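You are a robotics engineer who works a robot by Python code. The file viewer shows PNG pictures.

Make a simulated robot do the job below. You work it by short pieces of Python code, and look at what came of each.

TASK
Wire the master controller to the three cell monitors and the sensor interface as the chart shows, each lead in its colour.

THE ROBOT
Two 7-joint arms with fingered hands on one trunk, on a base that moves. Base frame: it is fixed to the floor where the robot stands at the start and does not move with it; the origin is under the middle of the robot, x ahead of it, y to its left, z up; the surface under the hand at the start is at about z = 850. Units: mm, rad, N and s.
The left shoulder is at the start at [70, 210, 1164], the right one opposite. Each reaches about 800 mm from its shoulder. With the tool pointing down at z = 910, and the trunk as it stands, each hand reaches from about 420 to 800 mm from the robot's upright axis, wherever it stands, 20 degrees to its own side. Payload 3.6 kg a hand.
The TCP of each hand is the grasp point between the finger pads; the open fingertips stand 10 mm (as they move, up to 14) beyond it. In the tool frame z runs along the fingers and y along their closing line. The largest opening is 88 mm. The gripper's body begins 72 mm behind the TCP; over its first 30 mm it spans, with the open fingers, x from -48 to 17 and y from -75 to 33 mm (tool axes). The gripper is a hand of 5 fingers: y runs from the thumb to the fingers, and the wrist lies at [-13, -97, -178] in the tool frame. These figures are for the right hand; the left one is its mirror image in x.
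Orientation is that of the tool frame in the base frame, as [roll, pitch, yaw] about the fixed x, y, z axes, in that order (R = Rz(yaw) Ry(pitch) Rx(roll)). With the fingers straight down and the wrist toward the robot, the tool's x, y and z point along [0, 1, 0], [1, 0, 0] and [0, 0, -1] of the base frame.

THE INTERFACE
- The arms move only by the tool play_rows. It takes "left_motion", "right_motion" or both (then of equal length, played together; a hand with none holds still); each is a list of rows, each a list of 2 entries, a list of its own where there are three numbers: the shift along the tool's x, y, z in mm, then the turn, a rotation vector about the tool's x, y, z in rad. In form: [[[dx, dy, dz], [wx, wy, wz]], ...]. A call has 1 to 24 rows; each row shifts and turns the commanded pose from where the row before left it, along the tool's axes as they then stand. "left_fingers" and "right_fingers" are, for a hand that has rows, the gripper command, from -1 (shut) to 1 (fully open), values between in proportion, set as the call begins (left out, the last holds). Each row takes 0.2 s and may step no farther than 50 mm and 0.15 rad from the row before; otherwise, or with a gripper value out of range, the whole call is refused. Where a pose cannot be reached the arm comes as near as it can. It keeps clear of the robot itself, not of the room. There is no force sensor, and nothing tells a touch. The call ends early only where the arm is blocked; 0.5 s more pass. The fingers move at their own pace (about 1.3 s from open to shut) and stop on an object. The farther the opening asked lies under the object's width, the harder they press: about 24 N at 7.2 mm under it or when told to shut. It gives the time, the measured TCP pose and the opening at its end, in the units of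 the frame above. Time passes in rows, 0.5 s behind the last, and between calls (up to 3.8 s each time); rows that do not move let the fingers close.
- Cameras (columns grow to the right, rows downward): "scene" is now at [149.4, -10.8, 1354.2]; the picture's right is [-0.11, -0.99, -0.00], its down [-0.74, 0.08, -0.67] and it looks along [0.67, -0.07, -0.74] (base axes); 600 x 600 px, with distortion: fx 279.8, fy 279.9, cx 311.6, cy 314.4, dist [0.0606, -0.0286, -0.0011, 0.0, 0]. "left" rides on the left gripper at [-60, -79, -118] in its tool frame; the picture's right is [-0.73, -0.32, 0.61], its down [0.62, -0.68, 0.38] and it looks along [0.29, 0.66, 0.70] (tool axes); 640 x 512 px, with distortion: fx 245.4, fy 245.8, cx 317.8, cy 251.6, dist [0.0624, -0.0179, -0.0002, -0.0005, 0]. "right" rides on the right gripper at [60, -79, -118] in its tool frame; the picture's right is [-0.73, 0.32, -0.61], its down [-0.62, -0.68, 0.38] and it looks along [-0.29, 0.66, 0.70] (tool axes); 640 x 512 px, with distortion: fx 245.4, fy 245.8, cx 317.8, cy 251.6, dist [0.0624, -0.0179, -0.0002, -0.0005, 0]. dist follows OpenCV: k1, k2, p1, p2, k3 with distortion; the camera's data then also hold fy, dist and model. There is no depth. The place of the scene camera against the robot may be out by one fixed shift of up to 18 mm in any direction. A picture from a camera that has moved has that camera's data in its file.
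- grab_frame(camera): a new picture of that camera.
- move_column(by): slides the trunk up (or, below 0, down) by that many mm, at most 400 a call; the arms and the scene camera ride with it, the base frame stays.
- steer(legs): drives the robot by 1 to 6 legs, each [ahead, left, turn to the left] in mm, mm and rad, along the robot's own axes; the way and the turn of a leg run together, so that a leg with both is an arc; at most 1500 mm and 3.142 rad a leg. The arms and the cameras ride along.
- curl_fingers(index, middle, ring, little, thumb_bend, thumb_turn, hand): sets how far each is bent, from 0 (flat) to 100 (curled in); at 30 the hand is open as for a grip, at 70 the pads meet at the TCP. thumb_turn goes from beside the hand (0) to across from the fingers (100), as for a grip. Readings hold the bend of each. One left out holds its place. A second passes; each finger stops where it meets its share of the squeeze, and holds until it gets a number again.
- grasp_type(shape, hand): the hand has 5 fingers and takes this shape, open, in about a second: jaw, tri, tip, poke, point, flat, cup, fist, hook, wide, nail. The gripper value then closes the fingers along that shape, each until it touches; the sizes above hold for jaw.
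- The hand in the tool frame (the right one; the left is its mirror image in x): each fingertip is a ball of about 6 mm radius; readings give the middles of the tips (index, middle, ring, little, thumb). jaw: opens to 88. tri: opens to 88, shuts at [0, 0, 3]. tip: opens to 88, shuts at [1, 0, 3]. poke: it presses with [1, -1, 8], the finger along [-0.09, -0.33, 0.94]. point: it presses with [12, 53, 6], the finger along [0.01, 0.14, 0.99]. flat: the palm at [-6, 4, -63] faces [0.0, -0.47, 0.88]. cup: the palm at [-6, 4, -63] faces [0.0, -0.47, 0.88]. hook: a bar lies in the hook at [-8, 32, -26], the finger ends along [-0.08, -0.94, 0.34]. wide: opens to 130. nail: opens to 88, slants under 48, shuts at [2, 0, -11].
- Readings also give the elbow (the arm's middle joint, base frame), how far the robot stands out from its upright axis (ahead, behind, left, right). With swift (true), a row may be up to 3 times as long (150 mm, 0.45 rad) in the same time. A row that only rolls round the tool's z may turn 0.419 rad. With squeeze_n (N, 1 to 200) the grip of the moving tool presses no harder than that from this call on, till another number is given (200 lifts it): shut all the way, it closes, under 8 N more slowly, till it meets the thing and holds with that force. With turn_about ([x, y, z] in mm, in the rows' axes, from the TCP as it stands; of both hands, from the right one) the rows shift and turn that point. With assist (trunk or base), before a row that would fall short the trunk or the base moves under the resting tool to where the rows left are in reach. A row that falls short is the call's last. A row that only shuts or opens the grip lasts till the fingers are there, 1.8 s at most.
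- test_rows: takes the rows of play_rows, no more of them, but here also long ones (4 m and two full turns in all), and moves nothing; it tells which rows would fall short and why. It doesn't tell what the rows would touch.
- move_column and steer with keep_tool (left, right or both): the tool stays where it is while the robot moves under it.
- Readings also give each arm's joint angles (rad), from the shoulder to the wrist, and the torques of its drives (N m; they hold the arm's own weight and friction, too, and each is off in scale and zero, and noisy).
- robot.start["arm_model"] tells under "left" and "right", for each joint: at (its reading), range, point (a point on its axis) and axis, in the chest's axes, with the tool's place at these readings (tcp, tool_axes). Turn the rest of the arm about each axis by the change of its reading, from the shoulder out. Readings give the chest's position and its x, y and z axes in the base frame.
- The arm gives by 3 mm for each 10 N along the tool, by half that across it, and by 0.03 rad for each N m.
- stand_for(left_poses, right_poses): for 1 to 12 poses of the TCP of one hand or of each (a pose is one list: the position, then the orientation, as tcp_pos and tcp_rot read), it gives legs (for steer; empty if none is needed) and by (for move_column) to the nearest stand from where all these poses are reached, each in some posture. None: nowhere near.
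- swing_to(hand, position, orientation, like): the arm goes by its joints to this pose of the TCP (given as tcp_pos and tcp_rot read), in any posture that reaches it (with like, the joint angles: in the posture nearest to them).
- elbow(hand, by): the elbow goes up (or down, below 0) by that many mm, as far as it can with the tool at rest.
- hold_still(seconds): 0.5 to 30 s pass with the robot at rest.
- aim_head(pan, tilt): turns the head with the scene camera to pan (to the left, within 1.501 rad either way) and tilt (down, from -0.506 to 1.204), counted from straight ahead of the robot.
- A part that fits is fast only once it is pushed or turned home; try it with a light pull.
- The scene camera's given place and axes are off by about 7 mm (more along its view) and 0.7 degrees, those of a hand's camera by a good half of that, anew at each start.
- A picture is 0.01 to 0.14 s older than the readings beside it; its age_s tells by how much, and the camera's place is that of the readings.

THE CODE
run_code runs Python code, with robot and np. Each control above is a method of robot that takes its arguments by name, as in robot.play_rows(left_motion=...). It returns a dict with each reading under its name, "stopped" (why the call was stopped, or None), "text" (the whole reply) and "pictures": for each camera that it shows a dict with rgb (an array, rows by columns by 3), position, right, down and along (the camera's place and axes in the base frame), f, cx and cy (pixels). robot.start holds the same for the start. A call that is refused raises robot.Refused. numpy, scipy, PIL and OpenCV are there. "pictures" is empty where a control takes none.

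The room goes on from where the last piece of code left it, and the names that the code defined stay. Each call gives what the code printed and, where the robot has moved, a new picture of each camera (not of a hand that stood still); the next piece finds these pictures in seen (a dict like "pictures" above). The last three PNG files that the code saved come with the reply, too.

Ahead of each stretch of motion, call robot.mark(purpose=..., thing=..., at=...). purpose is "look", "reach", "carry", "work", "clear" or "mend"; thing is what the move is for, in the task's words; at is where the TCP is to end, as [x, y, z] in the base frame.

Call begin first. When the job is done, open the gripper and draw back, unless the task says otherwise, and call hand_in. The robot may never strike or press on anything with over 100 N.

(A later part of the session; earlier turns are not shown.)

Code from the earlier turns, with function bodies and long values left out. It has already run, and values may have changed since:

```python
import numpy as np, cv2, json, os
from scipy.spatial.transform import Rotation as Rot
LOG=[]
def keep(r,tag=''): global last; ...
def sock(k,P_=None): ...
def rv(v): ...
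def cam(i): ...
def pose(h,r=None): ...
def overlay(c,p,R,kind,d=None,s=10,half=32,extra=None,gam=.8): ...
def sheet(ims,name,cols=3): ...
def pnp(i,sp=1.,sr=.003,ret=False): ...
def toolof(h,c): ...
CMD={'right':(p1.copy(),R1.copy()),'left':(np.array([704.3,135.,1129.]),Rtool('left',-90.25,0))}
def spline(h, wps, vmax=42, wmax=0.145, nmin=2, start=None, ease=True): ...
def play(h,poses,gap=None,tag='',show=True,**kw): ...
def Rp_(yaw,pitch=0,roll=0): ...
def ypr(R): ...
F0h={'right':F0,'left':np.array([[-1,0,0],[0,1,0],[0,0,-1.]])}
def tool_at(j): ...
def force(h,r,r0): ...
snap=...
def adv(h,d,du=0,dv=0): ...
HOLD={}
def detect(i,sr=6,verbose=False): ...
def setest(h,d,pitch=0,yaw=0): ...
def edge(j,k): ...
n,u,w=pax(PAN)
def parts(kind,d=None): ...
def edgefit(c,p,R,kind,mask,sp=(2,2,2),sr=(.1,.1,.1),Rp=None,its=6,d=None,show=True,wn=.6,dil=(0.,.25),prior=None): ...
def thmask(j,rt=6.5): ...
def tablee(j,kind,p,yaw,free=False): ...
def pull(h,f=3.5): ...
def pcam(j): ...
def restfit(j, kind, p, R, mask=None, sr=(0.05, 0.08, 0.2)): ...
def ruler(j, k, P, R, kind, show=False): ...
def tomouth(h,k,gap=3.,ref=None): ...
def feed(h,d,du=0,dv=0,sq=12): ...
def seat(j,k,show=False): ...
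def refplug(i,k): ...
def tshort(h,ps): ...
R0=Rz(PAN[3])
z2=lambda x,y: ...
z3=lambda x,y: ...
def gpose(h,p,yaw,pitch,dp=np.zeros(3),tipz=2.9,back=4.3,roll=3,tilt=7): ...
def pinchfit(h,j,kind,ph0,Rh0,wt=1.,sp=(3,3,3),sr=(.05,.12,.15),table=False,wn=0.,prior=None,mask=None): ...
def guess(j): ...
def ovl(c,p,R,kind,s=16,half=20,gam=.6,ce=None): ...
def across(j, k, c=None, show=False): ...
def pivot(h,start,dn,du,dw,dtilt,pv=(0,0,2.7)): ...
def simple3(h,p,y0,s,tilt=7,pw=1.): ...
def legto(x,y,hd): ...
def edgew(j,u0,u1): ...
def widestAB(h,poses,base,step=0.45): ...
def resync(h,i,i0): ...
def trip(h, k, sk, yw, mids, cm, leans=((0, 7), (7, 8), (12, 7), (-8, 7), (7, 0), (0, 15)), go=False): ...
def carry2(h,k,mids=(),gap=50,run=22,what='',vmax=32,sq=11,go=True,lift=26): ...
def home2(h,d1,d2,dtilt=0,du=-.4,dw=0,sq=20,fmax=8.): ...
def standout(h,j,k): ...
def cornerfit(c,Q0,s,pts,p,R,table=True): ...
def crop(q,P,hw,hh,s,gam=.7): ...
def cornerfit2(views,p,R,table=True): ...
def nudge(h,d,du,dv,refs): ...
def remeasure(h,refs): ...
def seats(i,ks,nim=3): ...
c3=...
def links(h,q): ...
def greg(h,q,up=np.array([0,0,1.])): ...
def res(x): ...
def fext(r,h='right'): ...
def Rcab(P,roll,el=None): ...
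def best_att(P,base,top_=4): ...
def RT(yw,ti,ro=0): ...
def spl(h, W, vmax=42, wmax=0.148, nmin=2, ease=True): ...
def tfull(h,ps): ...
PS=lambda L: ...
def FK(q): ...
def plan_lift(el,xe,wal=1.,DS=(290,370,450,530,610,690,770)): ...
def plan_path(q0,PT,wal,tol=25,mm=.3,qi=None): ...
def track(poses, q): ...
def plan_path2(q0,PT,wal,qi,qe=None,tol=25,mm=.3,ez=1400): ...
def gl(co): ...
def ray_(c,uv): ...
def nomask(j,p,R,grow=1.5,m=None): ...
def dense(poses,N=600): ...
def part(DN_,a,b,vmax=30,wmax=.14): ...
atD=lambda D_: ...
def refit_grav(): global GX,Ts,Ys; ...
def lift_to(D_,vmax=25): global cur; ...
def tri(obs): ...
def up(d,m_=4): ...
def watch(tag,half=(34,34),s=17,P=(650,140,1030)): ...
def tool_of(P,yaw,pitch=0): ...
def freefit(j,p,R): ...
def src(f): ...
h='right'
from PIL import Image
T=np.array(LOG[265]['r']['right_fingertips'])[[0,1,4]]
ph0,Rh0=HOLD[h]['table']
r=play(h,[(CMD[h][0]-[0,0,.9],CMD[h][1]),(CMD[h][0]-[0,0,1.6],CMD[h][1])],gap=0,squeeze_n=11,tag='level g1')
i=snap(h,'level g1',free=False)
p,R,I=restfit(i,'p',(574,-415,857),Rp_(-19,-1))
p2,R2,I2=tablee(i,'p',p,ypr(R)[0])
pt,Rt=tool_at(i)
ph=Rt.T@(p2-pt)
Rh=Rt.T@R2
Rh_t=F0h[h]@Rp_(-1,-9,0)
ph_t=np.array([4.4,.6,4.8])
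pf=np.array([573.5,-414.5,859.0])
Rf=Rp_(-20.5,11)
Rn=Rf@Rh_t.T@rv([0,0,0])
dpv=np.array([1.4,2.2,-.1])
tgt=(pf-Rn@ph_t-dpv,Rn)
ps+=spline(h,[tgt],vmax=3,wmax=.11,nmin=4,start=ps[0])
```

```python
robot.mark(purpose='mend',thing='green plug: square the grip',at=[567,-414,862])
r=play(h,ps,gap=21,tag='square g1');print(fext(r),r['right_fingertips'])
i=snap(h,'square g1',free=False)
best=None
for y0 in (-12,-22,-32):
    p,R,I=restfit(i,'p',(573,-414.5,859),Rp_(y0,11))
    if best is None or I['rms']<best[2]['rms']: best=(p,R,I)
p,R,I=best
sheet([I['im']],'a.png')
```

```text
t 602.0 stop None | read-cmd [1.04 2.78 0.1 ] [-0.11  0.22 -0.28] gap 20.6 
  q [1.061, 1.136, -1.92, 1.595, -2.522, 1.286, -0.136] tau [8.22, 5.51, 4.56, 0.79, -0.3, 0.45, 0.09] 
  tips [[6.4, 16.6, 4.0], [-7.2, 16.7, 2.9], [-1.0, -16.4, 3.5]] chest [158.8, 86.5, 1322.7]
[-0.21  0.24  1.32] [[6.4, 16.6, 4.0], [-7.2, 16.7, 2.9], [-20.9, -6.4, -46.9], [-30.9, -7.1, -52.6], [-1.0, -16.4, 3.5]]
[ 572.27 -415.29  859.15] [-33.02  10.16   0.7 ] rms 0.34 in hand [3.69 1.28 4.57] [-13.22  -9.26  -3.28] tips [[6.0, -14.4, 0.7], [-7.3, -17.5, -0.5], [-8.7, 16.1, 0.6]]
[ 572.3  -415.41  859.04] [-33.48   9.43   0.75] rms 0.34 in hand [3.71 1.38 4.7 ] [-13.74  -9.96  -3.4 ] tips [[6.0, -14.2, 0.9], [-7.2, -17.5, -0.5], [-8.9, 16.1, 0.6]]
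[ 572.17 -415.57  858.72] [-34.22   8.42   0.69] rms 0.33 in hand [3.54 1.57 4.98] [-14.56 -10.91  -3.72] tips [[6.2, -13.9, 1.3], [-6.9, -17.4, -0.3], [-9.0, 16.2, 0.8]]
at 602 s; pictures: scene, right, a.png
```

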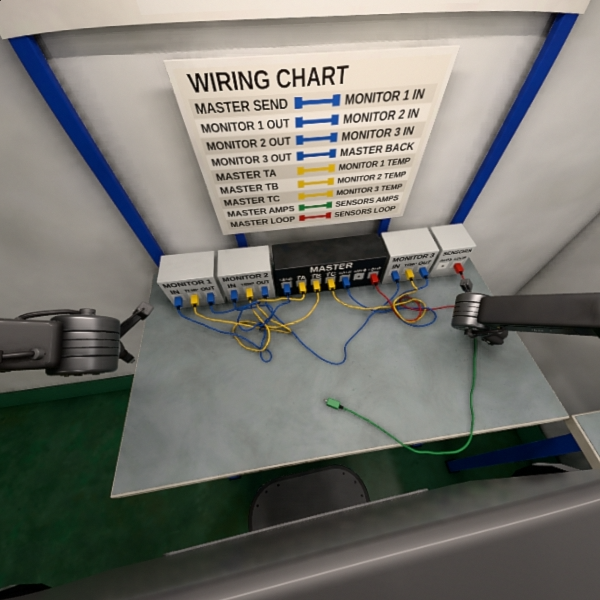

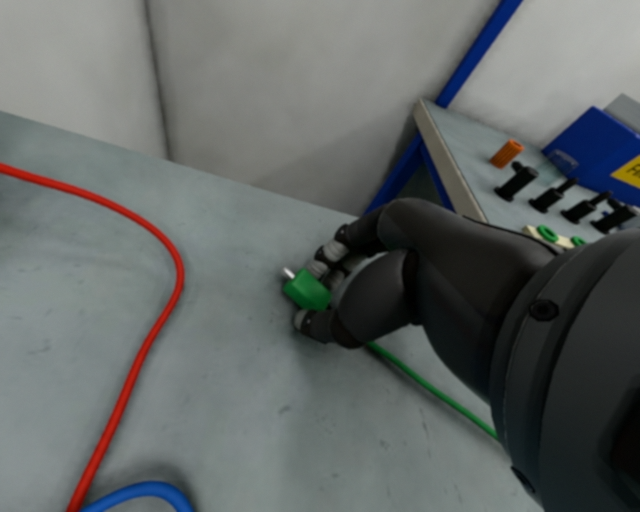

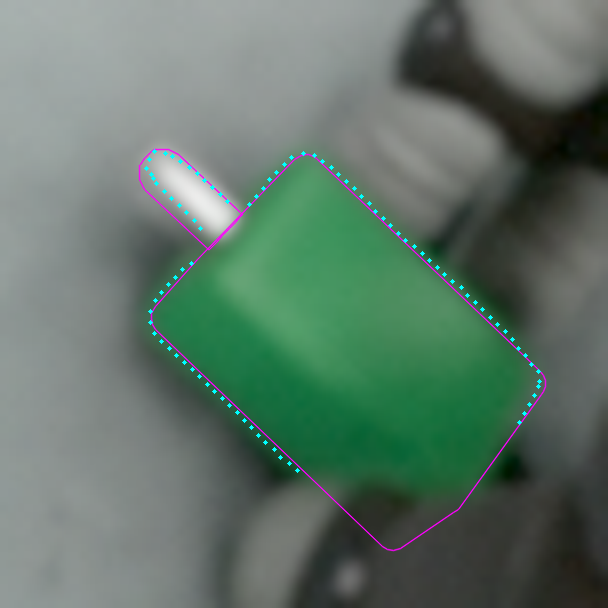

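```python
pf=np.array([572.3,-415.4,859.0]);Rf=Rp_(-33.6,9.5)
Rh_t=F0h[h]@Rp_(1.5,-9.5,0);ph_t=np.array([4.2,.3,4.8])
Rn=Rf@Rh_t.T;pt,Rt=tool_at(i);dpv=pt-CMD[h][0];print(dpv)
tgt=(pf-Rn@ph_t-dpv,Rn)
ps=spline(h,[tgt],vmax=3,wmax=.11,nmin=3)
t=tshort(h,ps);print(t)
if t=='OK':
    r=play(h,ps,gap=21,tag='square g1');print(fext(r),r['right_fingertips'])
    i=snap(h,'square g1',free=False)
    for y0 in (-32,-42):
        p,R,I=restfit(i,'p',(573,-414.5,859),Rp_(y0,10))
    sheet([I['im']],'a.png')
```

```text
[1.13 1.83 0.09]
OK
t 603.4 stop None | read-cmd [0.6  2.23 0.41] [-0.21  0.11 -0.25] gap 20.7 
  q [1.169, 1.047, -2.026, 1.485, -2.269, 1.337, -0.007] tau [9.04, 3.71, 4.42, -0.06, -0.15, 0.56, 0.1] 
  tips [[6.4, 16.6, 4.0], [-7.2, 16.7, 2.9], [-1.0, -16.4, 3.5]] chest [159.1, 86.5, 1323.6]
[-0.46  0.28  1.16] [[6.4, 16.6, 4.0], [-7.2, 16.7, 2.9], [-20.9, -6.4, -46.9], [-30.9, -7.1, -52.6], [-1.0, -16.4, 3.5]]
[ 572.39 -414.26  860.69] [-26.01  20.43  -0.37] rms 0.34 in hand [ 4.33 -1.27  3.98] [8.68 1.61 2.43] tips [[-0.7, -18.0, 0.8], [-14.1, -16.0, 2.2], [-3.0, 15.8, -0.1]]
[ 572.34 -414.33  860.55] [-26.24  20.07  -0.33] rms 0.34 in hand [ 4.28 -1.18  4.12] [8.48 1.23 2.39] tips [[-0.5, -17.9, 0.9], [-14.0, -15.9, 2.2], [-3.0, 15.8, 0.0]]
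at 603 s; pictures: scene, right, a.png
```

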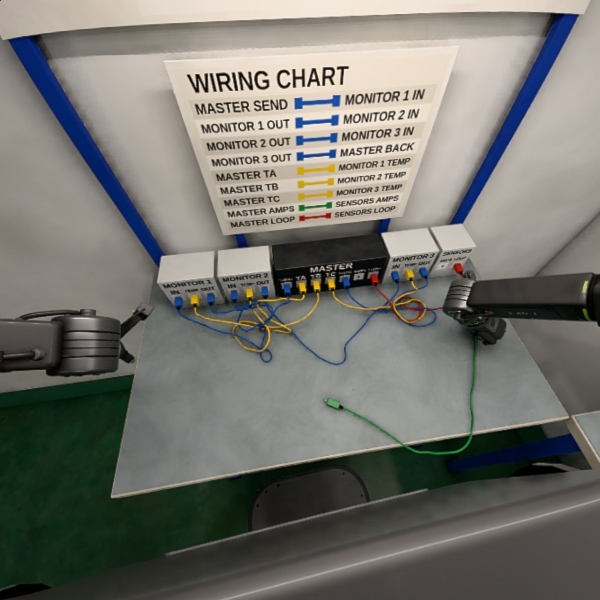

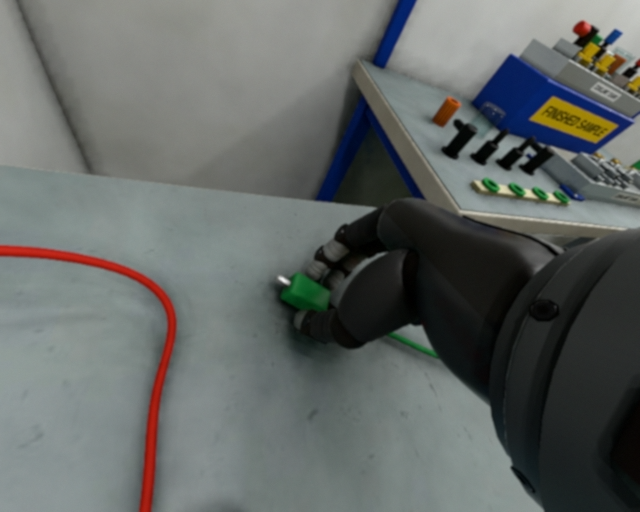

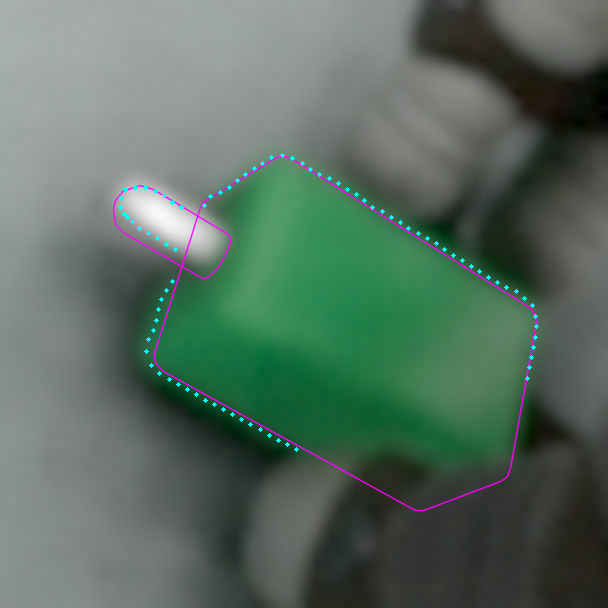

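```python
js=[j for j in range(len(LOG)-4,len(LOG)) if LOG[j]['cam']=='right' and LOG[j]['tag']=='square g1'];print(js)
for pit in (4,8,12,16,20,24):
    o=[]
    for j in [291,293]+js:
        p_=np.array([572.5,-414.5,859.]);R_=Rp_(-30 if j!=291 else -11,pit)
        for it in range(2):
            p_[2]+=850.75-min((V_@R_.T+p_)[:,2].min() for V_ in parts('p'))
            p_,R_,I_=edgefit(pcam(j),p_,Rp_(ypr(R_)[0],pit),'p',thmask(j),sp=(4,4,1e-3),sr=(1e-3,1e-3,.3),dil=(.3,.15),its=7,Rp=np.eye(3))
        o.append('(%.1f %.1f) yaw %.1f rms %.2f'%(p_[0],p_[1],ypr(R_)[0],I_['rms']))
    print(pit,' | '.join(o))
sheet([crop(j,np.array([572.5,-414.5,859.]),45,45,7,.6) for j in js],'a.png')
```

```text
[299, 300]
4 (571.3 -414.8) yaw -18.1 rms 0.42 | (572.0 -415.7) yaw -38.6 rms 0.31 | (571.9 -416.2) yaw -37.0 rms 0.31 | (571.3 -415.8) yaw -36.8 rms 0.40
8 (571.6 -414.2) yaw -15.1 rms 0.40 | (572.2 -415.1) yaw -36.0 rms 0.32 | (572.1 -415.7) yaw -34.5 rms 0.33 | (571.5 -415.3) yaw -34.3 rms 0.39
12 (572.0 -413.8) yaw -12.1 rms 0.37 | (572.5 -414.6) yaw -33.2 rms 0.34 | (572.3 -415.1) yaw -31.8 rms 0.35 | (571.8 -414.9) yaw -31.7 rms 0.38
16 (572.2 -413.2) yaw -9.1 rms 0.36 | (572.5 -414.0) yaw -30.4 rms 0.35 | (572.4 -414.7) yaw -29.1 rms 0.36 | (572.1 -414.5) yaw -29.0 rms 0.36
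20 (572.8 -412.8) yaw -5.7 rms 0.41 | (572.7 -413.4) yaw -27.2 rms 0.36 | (572.6 -414.2) yaw -26.1 rms 0.36 | (572.5 -414.1) yaw -26.2 rms 0.34
24 (573.6 -412.5) yaw -1.7 rms 0.48 | (572.9 -412.9) yaw -24.1 rms 0.38 | (572.9 -413.7) yaw -23.1 rms 0.38 | (572.9 -413.8) yaw -23.5 rms 0.35
at 603 s; pictures: a.png
```

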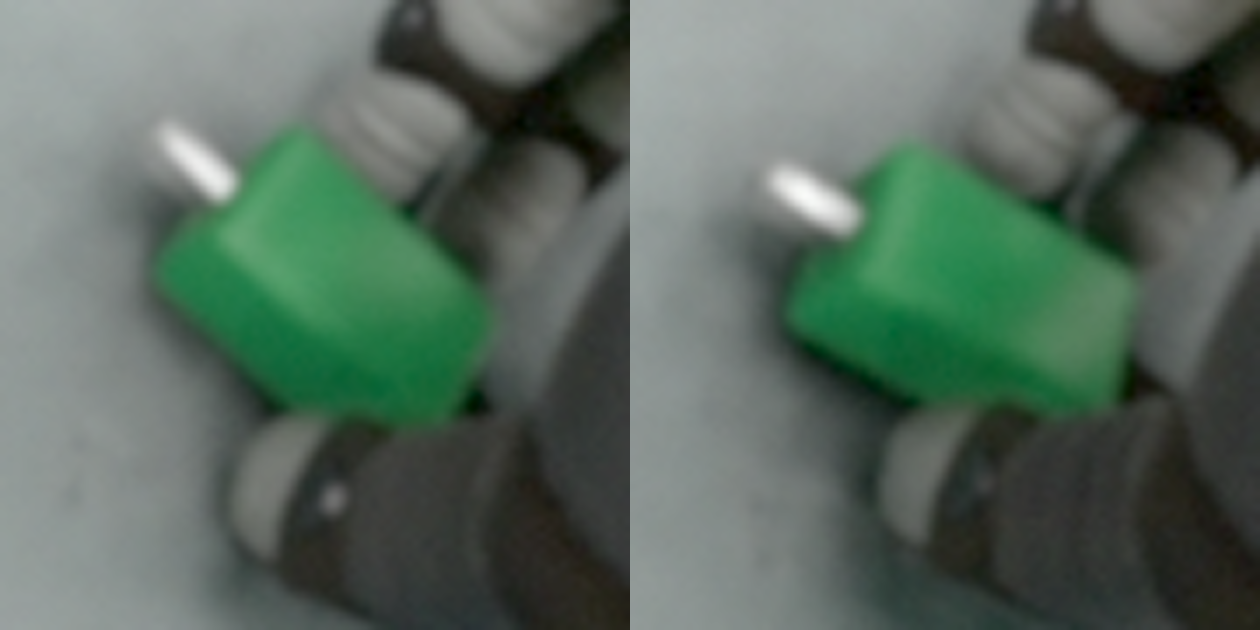

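```python
pf=np.array([572.2,-414.6,859.9]);Rf=Rp_(-29.8,15)
Rh_t=F0h[h]@Rp_(3,-7.5,0);ph_t=np.array([3.5,.2,4.7])
Rn=Rf@Rh_t.T;pt,Rt=tool_at(i);dpv=pt-CMD[h][0];print(dpv)
tgt=(pf-Rn@ph_t-dpv,Rn);print(tgt[0]-CMD[h][0],ypr(Rn@F0h[h]))
T=np.array([[6,12.5,3],[-7.5,12,3],[-.4,-12,2]])@Rn.T+tgt[0]+dpv;print(T[:,2]-6-850.75)
ps=spline(h,[tgt],vmax=3,wmax=.11,nmin=2)
r=play(h,ps,gap=21,tag='square g1',show=False)
r=play(h,[CMD[h]],gap=0,squeeze_n=7,tag='closed g1');print(fext(r),r['right_fingertips'])
i=snap(h,'closed g1',free=False)
p,R,I=restfit(i,'p',pf,Rf)
sheet([I['im']],'a.png')
```

```text
[0.45 1.64 0.96]
[ 0.79  0.42 -0.14] [-33.05  22.47   1.24]
[5.43 0.28 4.4 ]
t 605.5 stop None | read-cmd [0.41 2.32 0.65] [-0.    0.49 -0.12] gap 12.5 
  q [1.161, 1.065, -2.039, 1.531, -2.354, 1.318, 0.051] tau [8.57, 3.79, 4.06, 0.18, -0.16, 0.14, 0.09] 
  tips [[8.5, 10.9, 4.0], [-7.3, 11.5, 2.6], [0.3, -13.1, 1.8]] chest [158.5, 86.0, 1322.5]
[ 0.81 -0.29 -2.07] [[8.5, 10.9, 4.0], [-7.3, 11.5, 2.6], [-21.9, -6.3, -49.6], [-30.8, -7.4, -55.5], [0.3, -13.1, 1.8]]
[ 572.95 -413.32  860.88] [-26.02  21.89  -0.03] rms 0.34 in hand [ 4.8  -1.14  3.91] [ 6.47 -0.17  1.65] tips [[2.3, -12.4, 0.3], [-13.5, -11.2, 1.6], [-3.1, 12.4, 1.7]]
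at 605 s; pictures: scene, right, a.png
```

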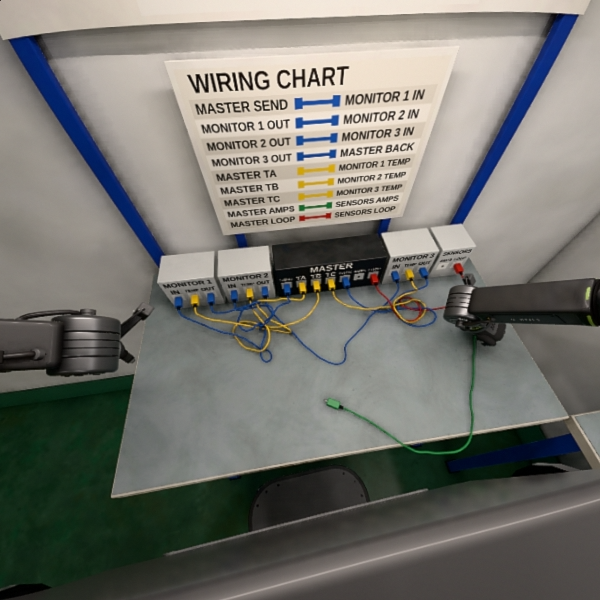

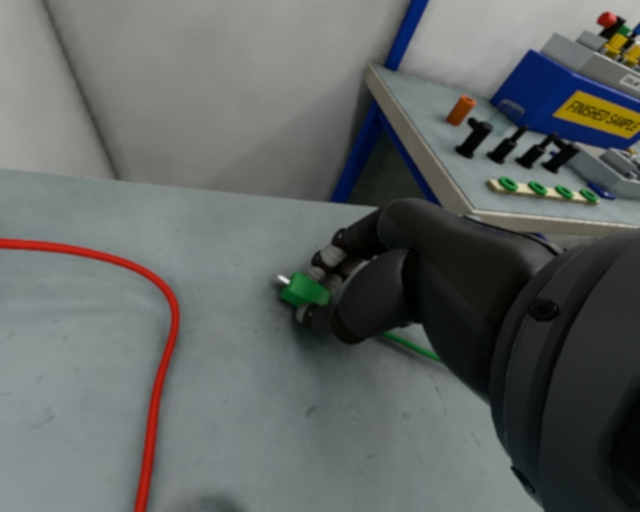

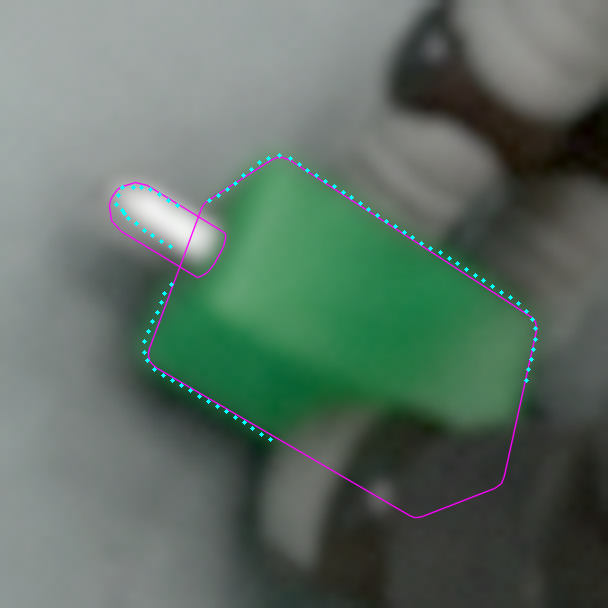

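```python
ph=np.array([4.5,-.4,4.9]);Rh=F0h[h]@Rp_(1.8,-6.5,1.)
Rw=Rp_(-18,-1.);Rn=Rw@Rh.T
pc=np.array([576,-414,856.75-.5]);dpv=np.array([1.5,2.2,1.0])
tgt=(pc-Rn@ph-dpv,Rn)
mid=((CMD[h][0]+tgt[0])/2+[0,0,1.8],Rot.from_matrix([CMD[h][1],tgt[1]]).mean().as_matrix())
ps=spline(h,[mid,(tgt[0]+[0,0,1.5],Rn)],vmax=3,wmax=.12,nmin=4)+[tgt]
for q_ in ps: print(np.round(q_[0],1),np.round(ypr(q_[1]@Rh),1),np.round(q_[0]+dpv+q_[1]@ph,1))
t=tshort(h,ps);print(t)
if t=='OK':
    r=play(h,ps,gap=0,squeeze_n=11,tag='level g1');print(fext(r),r['right_fingertips'])
    i=snap(h,'level g1',free=False)
    p,R,I=restfit(i,'p',(576,-414,857),Rp_(-18,-1))
    p2,R2,I2=tablee(i,'p',p,ypr(R)[0]);pt,Rt=tool_at(i);print(p2,ypr(R2),I2['rms'],Rt.T@(p2-pt),ypr(F0h[h].T@Rt.T@R2))
    sheet([I['im'],I2['im']],'a.png')
```

```text
[ 567.9 -413.7  862.4] [-28.8  13.2   0.9] [ 574.7 -414.1  860.3]
[ 568.5 -414.   862.6] [-25.7   9.2   0.4] [ 575.1 -414.1  860.1]
[ 569.  -414.3  862.5] [-22.5   5.1   0.1] [ 575.5 -414.   859.6]
[ 569.5 -414.7  861.7] [-19.4   0.9  -0. ] [ 575.9 -414.   858.4]
[ 569.7 -414.8  861.2] [-18.  -1.   0.] [ 576.  -414.   857.8]
[ 569.7 -414.8  859.7] [-18.  -1.   0.] [ 576.  -414.   856.2]
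OK
t 607.3 stop None | read-cmd [ 2.27  3.14 -0.1 ] [-0.26  0.12 -0.1 ] gap 12.4 
  q [1.208, 1.044, -2.051, 1.433, -2.203, 1.279, -0.424] tau [8.78, 3.35, 4.08, -0.39, -0.1, 0.35, 0.09] 
  tips [[8.5, 10.9, 4.0], [-7.3, 11.5, 2.6], [0.3, -13.1, 1.8]] chest [158.2, 88.5, 1323.1]
[-0.08 -0.32 -1.16] [[8.5, 10.9, 4.0], [-7.3, 11.5, 2.6], [-21.1, -4.9, -53.6], [-31.0, -5.8, -59.0], [0.3, -13.1, 1.8]]
[ 576.83 -412.95  857.45] [-15.3    3.75   0.27] rms 0.19 in hand [ 5.1  -1.02  3.56] [ 4.55 -1.6   1.86] tips [[2.5, -12.2, 0.0], [-13.4, -11.5, 1.0], [-3.9, 12.5, 1.3]]
[ 576.4  -413.35  856.75] [-17.83   0.     0.  ] 0.19976394417481158 [ 4.76 -0.51  4.24] [ 2.11 -5.41  1.36]
at 607 s; pictures: scene, right, a.png
```

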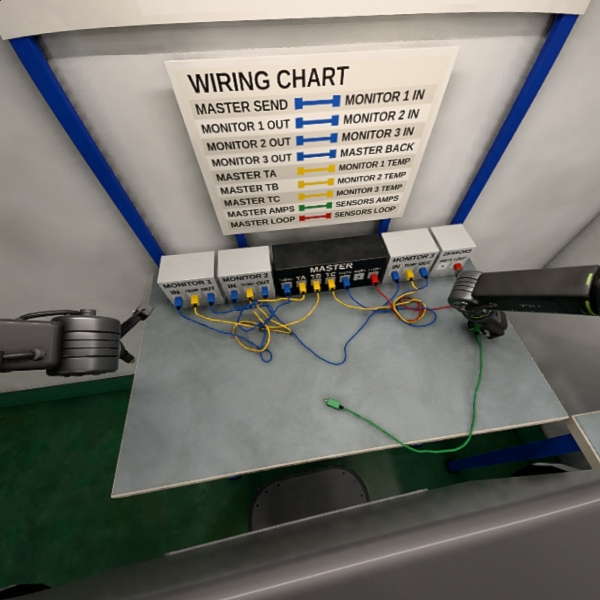

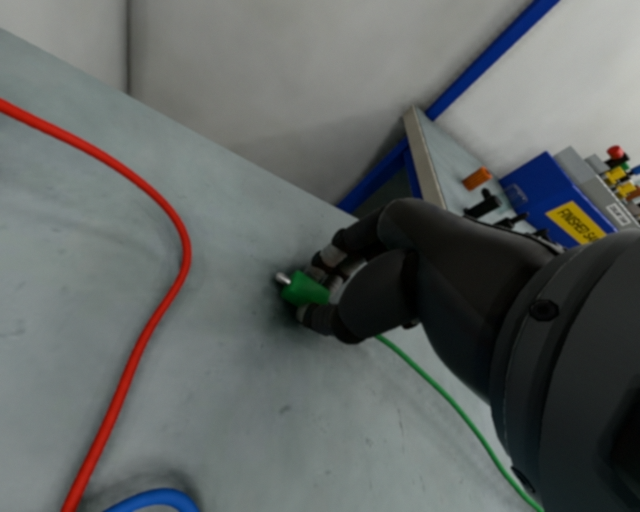

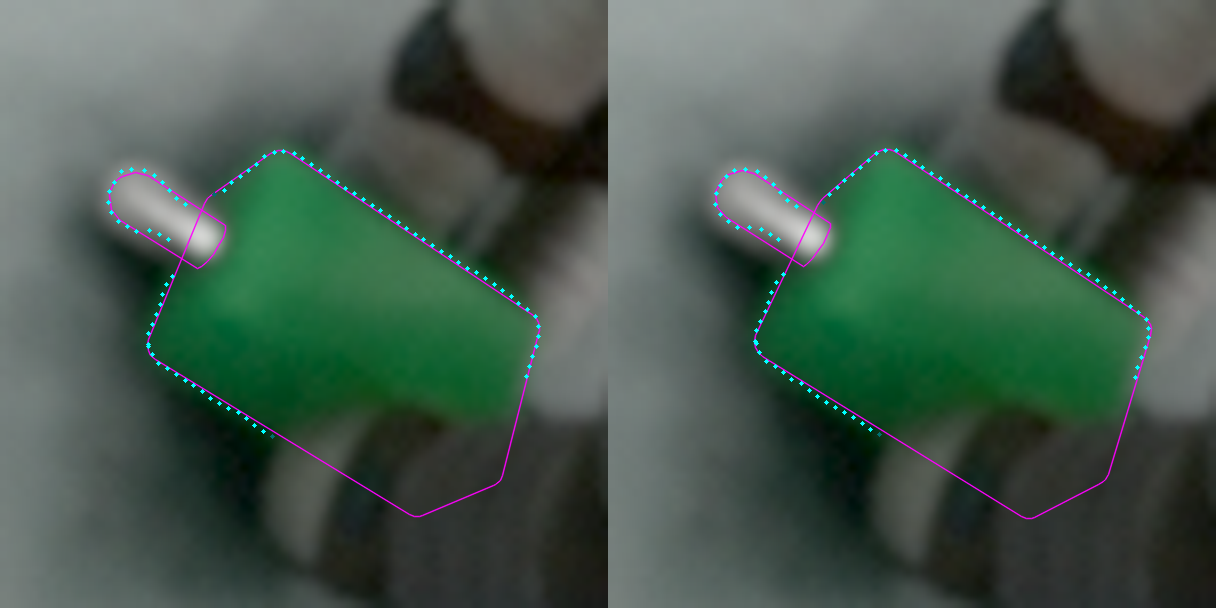

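```python
ph=Rt.T@(p2-pt);Rh=Rt.T@R2
HOLD[h]=dict(k='g1',i=i,table=(ph,Rh),free=(ph,Rh),dil=I2['dil'])
i=carry2(h,'SAMPS',[(612,-402,900,.6)],what='green plug to SENSORS AMPS',sq=11,lift=20)
print(fext(last))
```

```text
rows 8
t 609.2 stop None | read-cmd [ 2.05  1.73 -0.33] [ 0.    0.24 -0.1 ] gap 11.6 
  q [1.337, 0.88, -2.042, 1.255, -2.176, 1.25, -0.742] tau [12.14, 1.96, 4.91, -1.06, -0.39, 0.22, 0.09] 
  tips [[8.5, 10.9, 4.0], [-7.3, 11.5, 2.6], [0.3, -13.1, 1.8]] chest [158.4, 86.8, 1320.8]
in hand [ 4.39 -0.73  4.93] [ 2.43 -5.37  1.55] tip change [-0.38 -0.35  0.67] rms 0.29 dil 0.17 tips [[3.5, -11.8, 1.6], [-12.4, -11.7, 1.5], [-3.8, 12.6, 2.4]] 
 arm offset [1.39 1.86 0.34] [-0.05  0.28 -0.12] (np.float64(0.11), 7)
[ 0.74 -0.42  0.03]
at 609 s; pictures: scene, right, a.png
```

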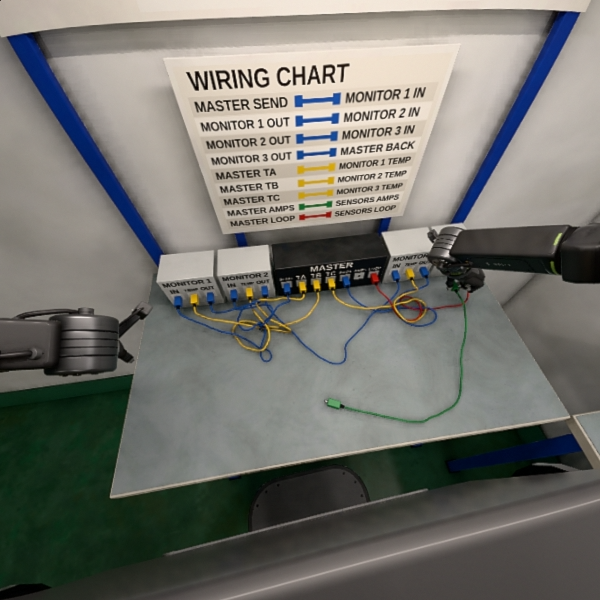

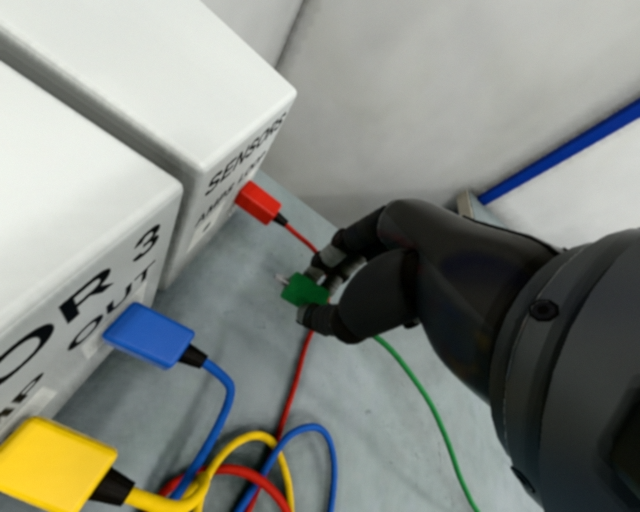

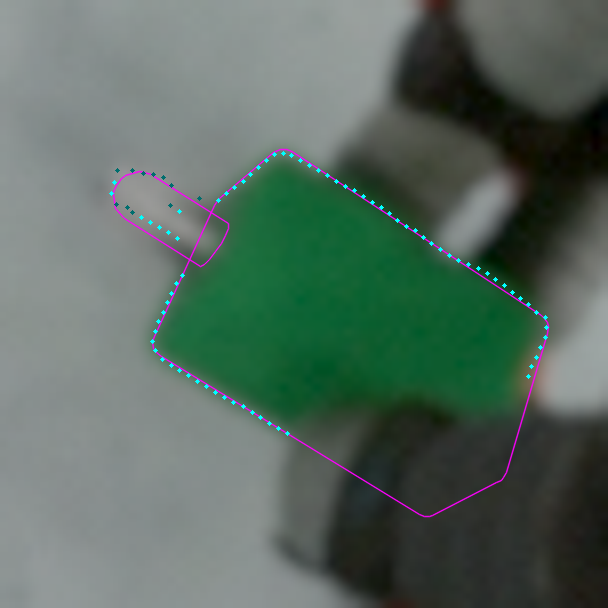

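```python
setest(h,(-.3,-.35,.6),0,0.2)
refA=refplug(i,'SLOOP');refB=refplug(i,'M3OUT')
e=tomouth(h,'SAMPS',3.,ref=refA)
j=len(LOG)-1
c3,a=ruler(j,*refB);pt,Rt=toolof(h,c3);p,R=HOLD[h]['est'];print('  tip',(pt+Rt@(p+R[:,0]*23)-sock('SAMPS'))@np.array([n,u,w]).T)
Image.fromarray(LOG[j]['c']['rgb'][190:350,200:400]).resize((1000,800),Image.LANCZOS).save('b.png')
```

```text
tip [27.35 -1.7   7.01] [ 2.31 -5.41  1.38]
ref SLOOP [-14.45  -0.16  -0.22] [-1.01  0.29  3.08] rms 0.28 n 109
ref M3OUT [-13.72  -0.26  -0.33] [-0.61 -0.21 -2.42] rms 0.29 n 174
Traceback (most recent call last):
  File "code399", line 3, in <module>
    e=tomouth(h,'SAMPS',3.,ref=refA)
  File "code172", line 6, in tomouth
    if ref is not None: c3,a=ruler(j,*ref);ims.append(a)
                             ~~~~~^^^^^^^^
  File "code164", line 12, in ruler
    c2=cam(j);p,R_,I=edgefit(c2,P,R,kind,boxcut(j,c2,thmask(j),2.),sp=(3,3,1e-3),sr=(1e-3,)*3,wn=0,dil=(.35,.1),its=9);c3=dict(c2);c3['position']=c2['position']-(p-P)
                     ~~~~~~~^^^^^^^^^^^^^^^^^^^^^^^^^^^^^^^^^^^^^^^^^^^^^^^^^^^^^^^^^^^^^^^^^^^^^^^^^^^^^^^^^^^^^^^^^^
IndexError: too many indices for array: array is 1-dimensional, but 2 were indexed
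at 611 s; pictures: scene, right
```

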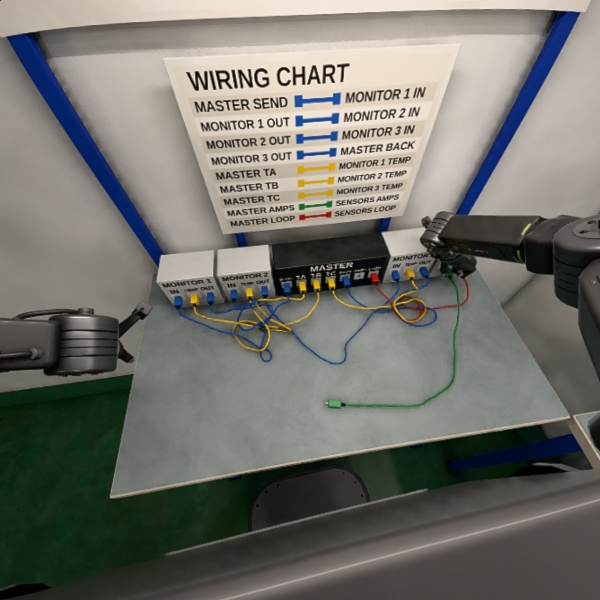

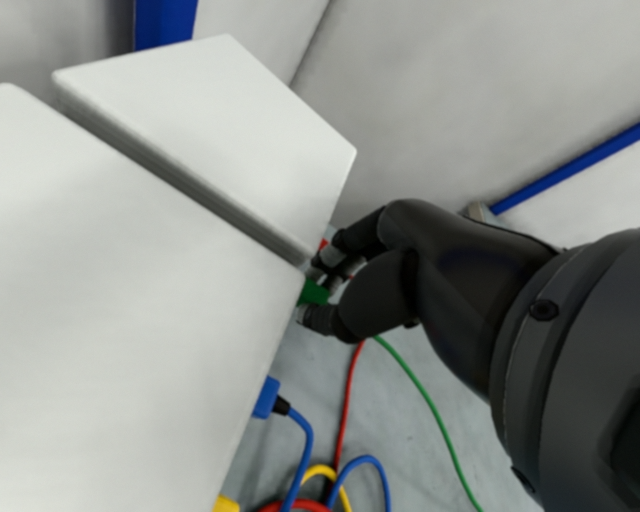

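```python
j=len(LOG)-1;print(LOG[j]['tag'],LOG[j]['cam'])
H=HOLD[h];p,R=H['est'];NUW=np.array([n,u,w])
c3,a=ruler(j,*refB);pt,Rt=toolof(h,c3);print('  tip by ruler',(pt+Rt@(p+R[:,0]*23)-sock('SAMPS'))@NUW.T,ypr(R0.T@Rt@R))
pt,Rt=toolof(h,cam(j));print('  tip by cam',(pt+Rt@(p+R[:,0]*23)-sock('SAMPS'))@NUW.T)
print('read',pose(h)[0]-CMD[h][0],'assumed',H['dp'],'so read',LOG[H['iso']]['r']['right_tcp_pos'] if 'right_tcp_pos' in LOG[H['iso']]['r'] else list(LOG[H['iso']]['r'].keys()))
c2,d=edge(j,'SAMPS');pt,Rt=toolof(h,c2);print('  tip by edge',d,(pt+Rt@(p+R[:,0]*23)-sock('SAMPS'))@NUW.T)
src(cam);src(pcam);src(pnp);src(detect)
sheet([a],'a.png')
```

```text
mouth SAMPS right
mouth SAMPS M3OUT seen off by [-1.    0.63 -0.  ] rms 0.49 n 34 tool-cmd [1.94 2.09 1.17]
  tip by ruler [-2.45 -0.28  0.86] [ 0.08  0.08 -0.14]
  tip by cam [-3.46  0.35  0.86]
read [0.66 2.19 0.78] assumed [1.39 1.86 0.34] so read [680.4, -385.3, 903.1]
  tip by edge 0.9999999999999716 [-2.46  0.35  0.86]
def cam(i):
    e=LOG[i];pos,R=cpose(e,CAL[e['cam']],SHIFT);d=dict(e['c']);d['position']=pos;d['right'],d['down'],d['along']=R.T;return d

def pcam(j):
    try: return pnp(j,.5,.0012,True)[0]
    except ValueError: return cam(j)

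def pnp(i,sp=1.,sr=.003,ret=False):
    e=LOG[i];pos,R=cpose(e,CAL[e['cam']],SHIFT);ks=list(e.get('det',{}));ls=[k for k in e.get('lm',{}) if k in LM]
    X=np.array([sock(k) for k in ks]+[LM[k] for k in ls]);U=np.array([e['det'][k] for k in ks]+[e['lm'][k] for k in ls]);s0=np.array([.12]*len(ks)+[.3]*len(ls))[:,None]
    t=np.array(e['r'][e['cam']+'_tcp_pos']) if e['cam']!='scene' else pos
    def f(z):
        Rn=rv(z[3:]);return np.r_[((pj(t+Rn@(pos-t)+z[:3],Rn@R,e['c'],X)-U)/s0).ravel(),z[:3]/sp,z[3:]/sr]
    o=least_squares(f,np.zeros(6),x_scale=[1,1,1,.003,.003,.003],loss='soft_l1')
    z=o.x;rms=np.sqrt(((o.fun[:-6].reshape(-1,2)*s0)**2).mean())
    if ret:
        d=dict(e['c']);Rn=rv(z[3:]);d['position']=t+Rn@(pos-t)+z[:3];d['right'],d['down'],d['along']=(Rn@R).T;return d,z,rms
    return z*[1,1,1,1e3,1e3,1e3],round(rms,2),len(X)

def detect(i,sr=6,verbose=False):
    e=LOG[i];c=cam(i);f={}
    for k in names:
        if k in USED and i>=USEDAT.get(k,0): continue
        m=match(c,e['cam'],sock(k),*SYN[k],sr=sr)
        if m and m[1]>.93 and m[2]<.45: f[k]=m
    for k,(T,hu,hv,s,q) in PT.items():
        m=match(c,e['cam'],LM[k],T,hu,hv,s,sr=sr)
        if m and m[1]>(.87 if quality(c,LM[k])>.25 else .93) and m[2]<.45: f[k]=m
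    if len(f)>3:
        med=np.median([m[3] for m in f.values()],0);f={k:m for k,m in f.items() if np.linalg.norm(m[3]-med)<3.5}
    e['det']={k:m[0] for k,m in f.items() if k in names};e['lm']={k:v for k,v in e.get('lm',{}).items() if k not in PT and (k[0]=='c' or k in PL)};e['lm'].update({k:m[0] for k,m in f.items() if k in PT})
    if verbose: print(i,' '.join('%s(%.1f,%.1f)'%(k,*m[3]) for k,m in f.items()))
at 611 s; pictures: a.png
```

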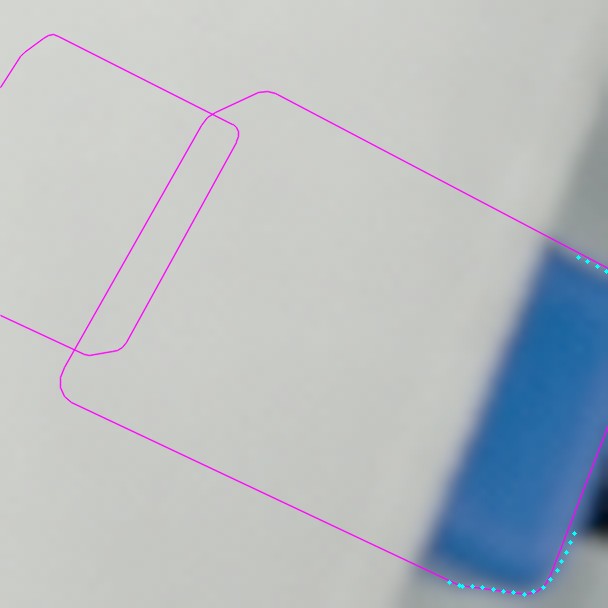

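```python
j=feed(h,5.5,0,-.6);print(fext(last))
```

```text
t 611.9 stop None | read-cmd [ 1.17  2.12 -0.52] [-0.26  0.08 -0.1 ] gap 11.7 
  q [1.29, 0.709, -1.993, 0.911, -2.087, 1.185, -0.911] tau [14.44, 1.7, 4.29, -1.35, -0.46, -0.11, 0.09] 
  tips [[7.0, 10.2, 3.2], [-7.9, 11.2, 2.2], [-0.3, -10.2, 1.9]] chest [158.1, 86.8, 1320.8]
F [1.44 0.71 0.09]
tcp-panel 25.4 edge 0.6 | stands out 6.8 (sd 0.5) moved in pinch [-0.4  0.  -0. ] turn [-0.3  0.1 -0. ] | u,w -0.1 -1.1 rms 0.12 n 13
[1.68 0.11 0.28]
at 612 s; pictures: scene, right, a.png
```

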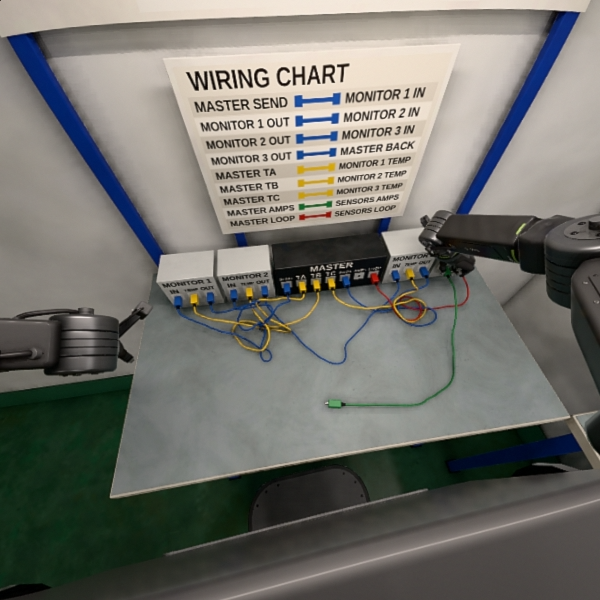

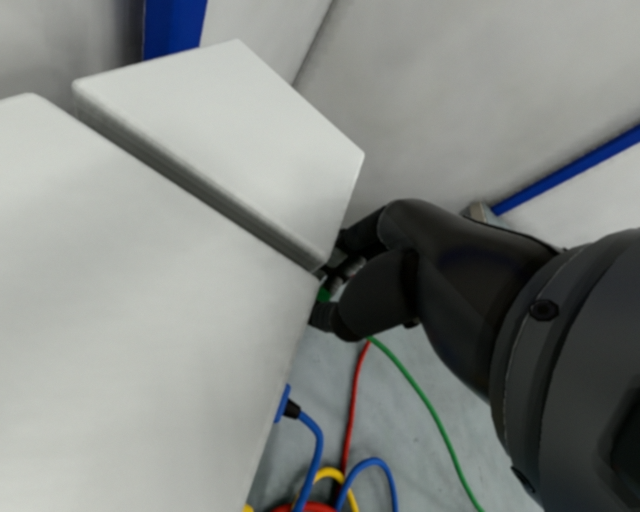

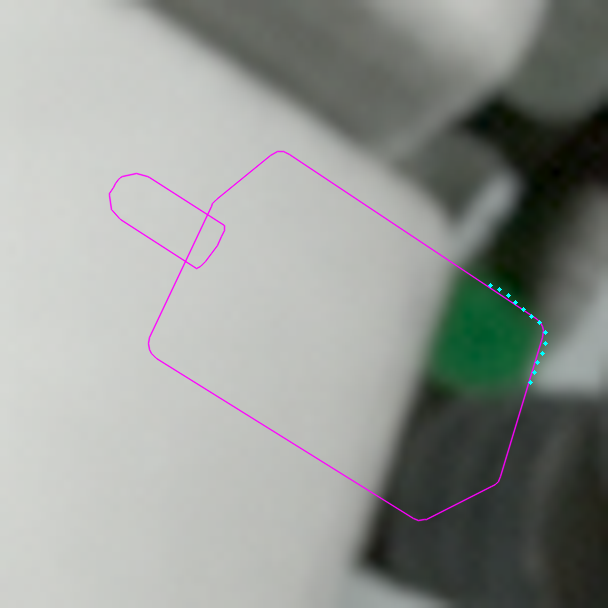

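```python
F=home2(h,4.2,13.8,0,du=-1.2,dw=.6,sq=20,fmax=9.5);print(fext(last))
```

```text
half F [5.95 3.22 0.3 ] [[8.6, 8.8, 3.4], [-7.4, 9.4, 3.3], [-0.6, -10.1, 2.0]]
t 615.5 stop None | read-cmd [-2.97  0.4  -0.22] [-0.18  0.3  -0.38] gap 7.9 
  q [1.269, 0.649, -1.977, 0.792, -2.056, 1.171, -0.972] tau [18.62, -2.68, 6.55, -0.69, -0.79, -2.33, 0.31] 
  tips [[10.1, 9.2, 3.6], [-7.9, 10.7, 2.7], [-0.6, -10.1, 2.0]] chest [156.3, 86.9, 1321.5]
F [12.36  3.18 -1.03]
tcp [-16.1    1.44   4.15]
hidden
[12.    3.11 -0.01]
at 616 s; pictures: scene, right, a.png
```

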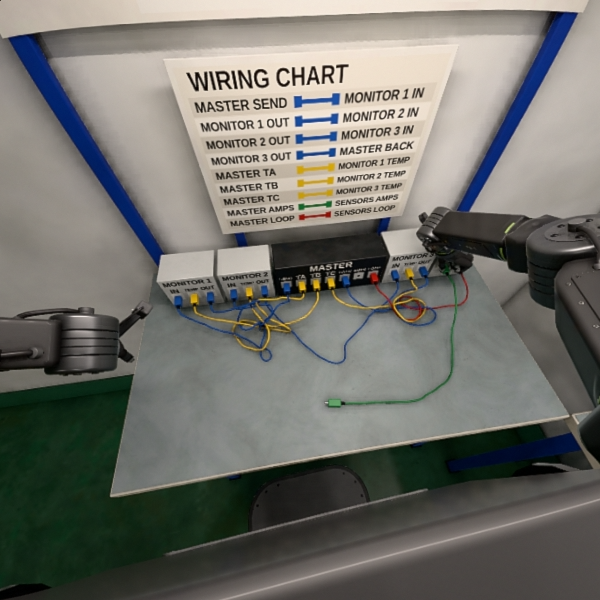

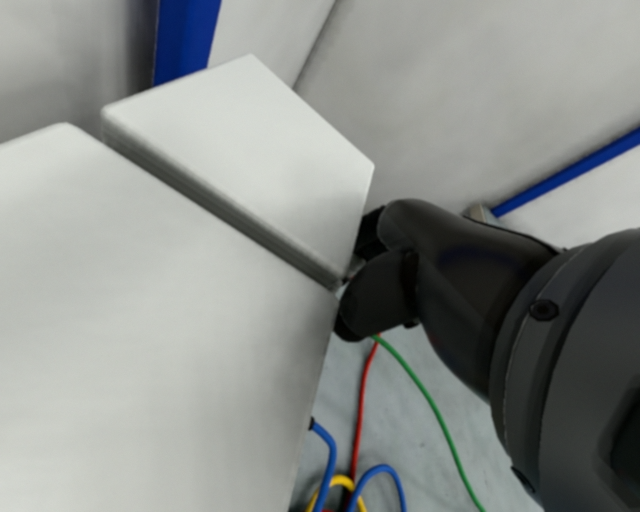

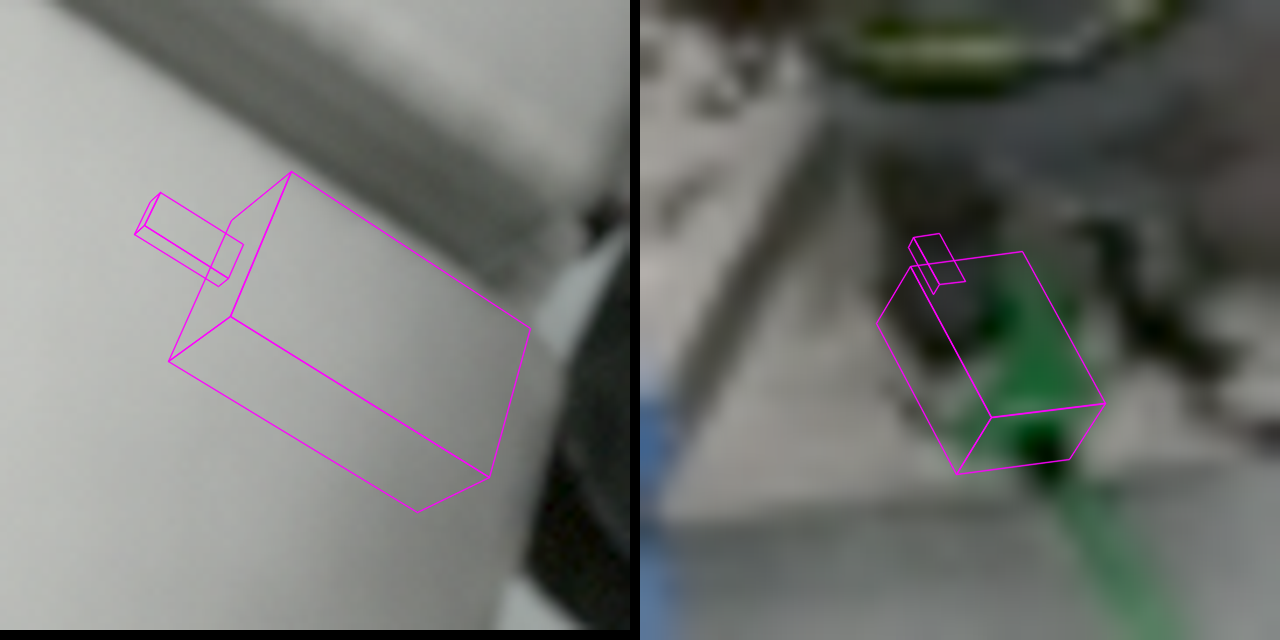

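```python
H=HOLD[h]
r=play(h,[adv(h,1.6,0,0)],gap=0,squeeze_n=20,tag='push SAMPS',show=False);F=force(h,r,H['r0']);H['Fh']=F;print(F,(np.array(r['right_tcp_pos'])-sock('SAMPS'))@NUW.T)
F=pull(h,4.5);print(fext(last),(pose(h)[0]-sock('SAMPS'))@NUW.T)
```

```text
[19.04  4.09 -2.54] [-16.32   1.05   3.55]
t 617.8 stop None | read-cmd [ 5.5   2.92 -0.62] [-0.21 -0.04  0.02] gap 7.6 
  q [1.29, 0.698, -1.99, 0.899, -2.087, 1.183, -0.915] tau [10.02, 3.75, 2.15, 0.16, 0.76, 1.6, -0.2] 
  tips [[8.4, 10.9, 3.6], [-6.9, 9.0, 3.6], [0.6, -9.1, 2.8]] chest [162.2, 86.8, 1320.7]
pull F [-9.78  2.81  0.04]
[-9.2   1.71 -0.65] [-19.05  -1.94   3.45]
at 618 s; pictures: scene, right
```

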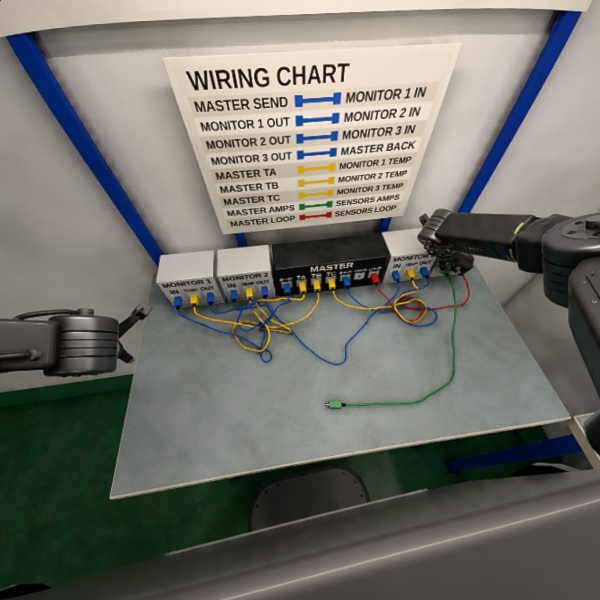

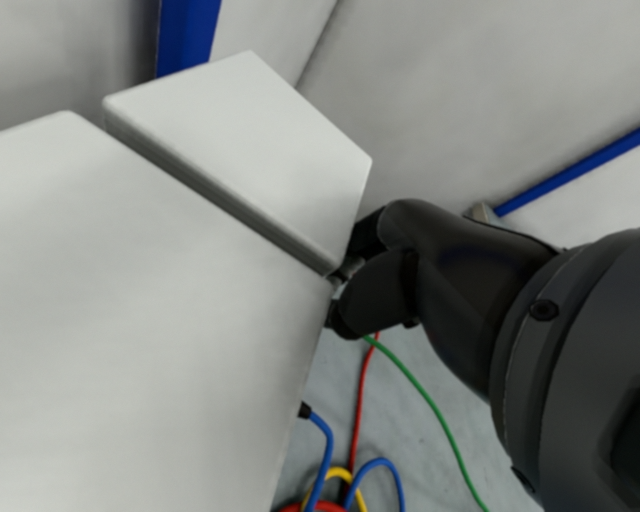

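```python
j2=snap(h,'pulled SAMPS',free=False);s2=snap('scene','pulled SAMPS')
s1=[a for a in range(len(LOG)) if LOG[a]['cam']=='scene' and LOG[a]['tag']=='pushed SAMPS'][-1]
c2,d_=edge(j2,'SAMPS');pt,Rt=toolof(h,c2);print((pt-sock('SAMPS'))@NUW.T)
sheet([overlay(pcam(s_),sock('SAMPS')-n*14,R0,'p',s=20,half=16,gam=.6) for s_ in (s1,s2)],'a.png')
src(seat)
```

```text
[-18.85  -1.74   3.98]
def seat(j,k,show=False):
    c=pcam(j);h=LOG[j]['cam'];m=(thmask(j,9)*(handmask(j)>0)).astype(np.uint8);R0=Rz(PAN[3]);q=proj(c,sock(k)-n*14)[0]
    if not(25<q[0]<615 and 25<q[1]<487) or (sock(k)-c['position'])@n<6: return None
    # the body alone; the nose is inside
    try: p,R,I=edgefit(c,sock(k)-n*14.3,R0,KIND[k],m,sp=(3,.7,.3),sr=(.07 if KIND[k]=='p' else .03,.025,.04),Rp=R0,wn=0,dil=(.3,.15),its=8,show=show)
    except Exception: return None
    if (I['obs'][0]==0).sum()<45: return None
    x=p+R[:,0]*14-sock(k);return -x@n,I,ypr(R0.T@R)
at 618 s; pictures: a.png
```

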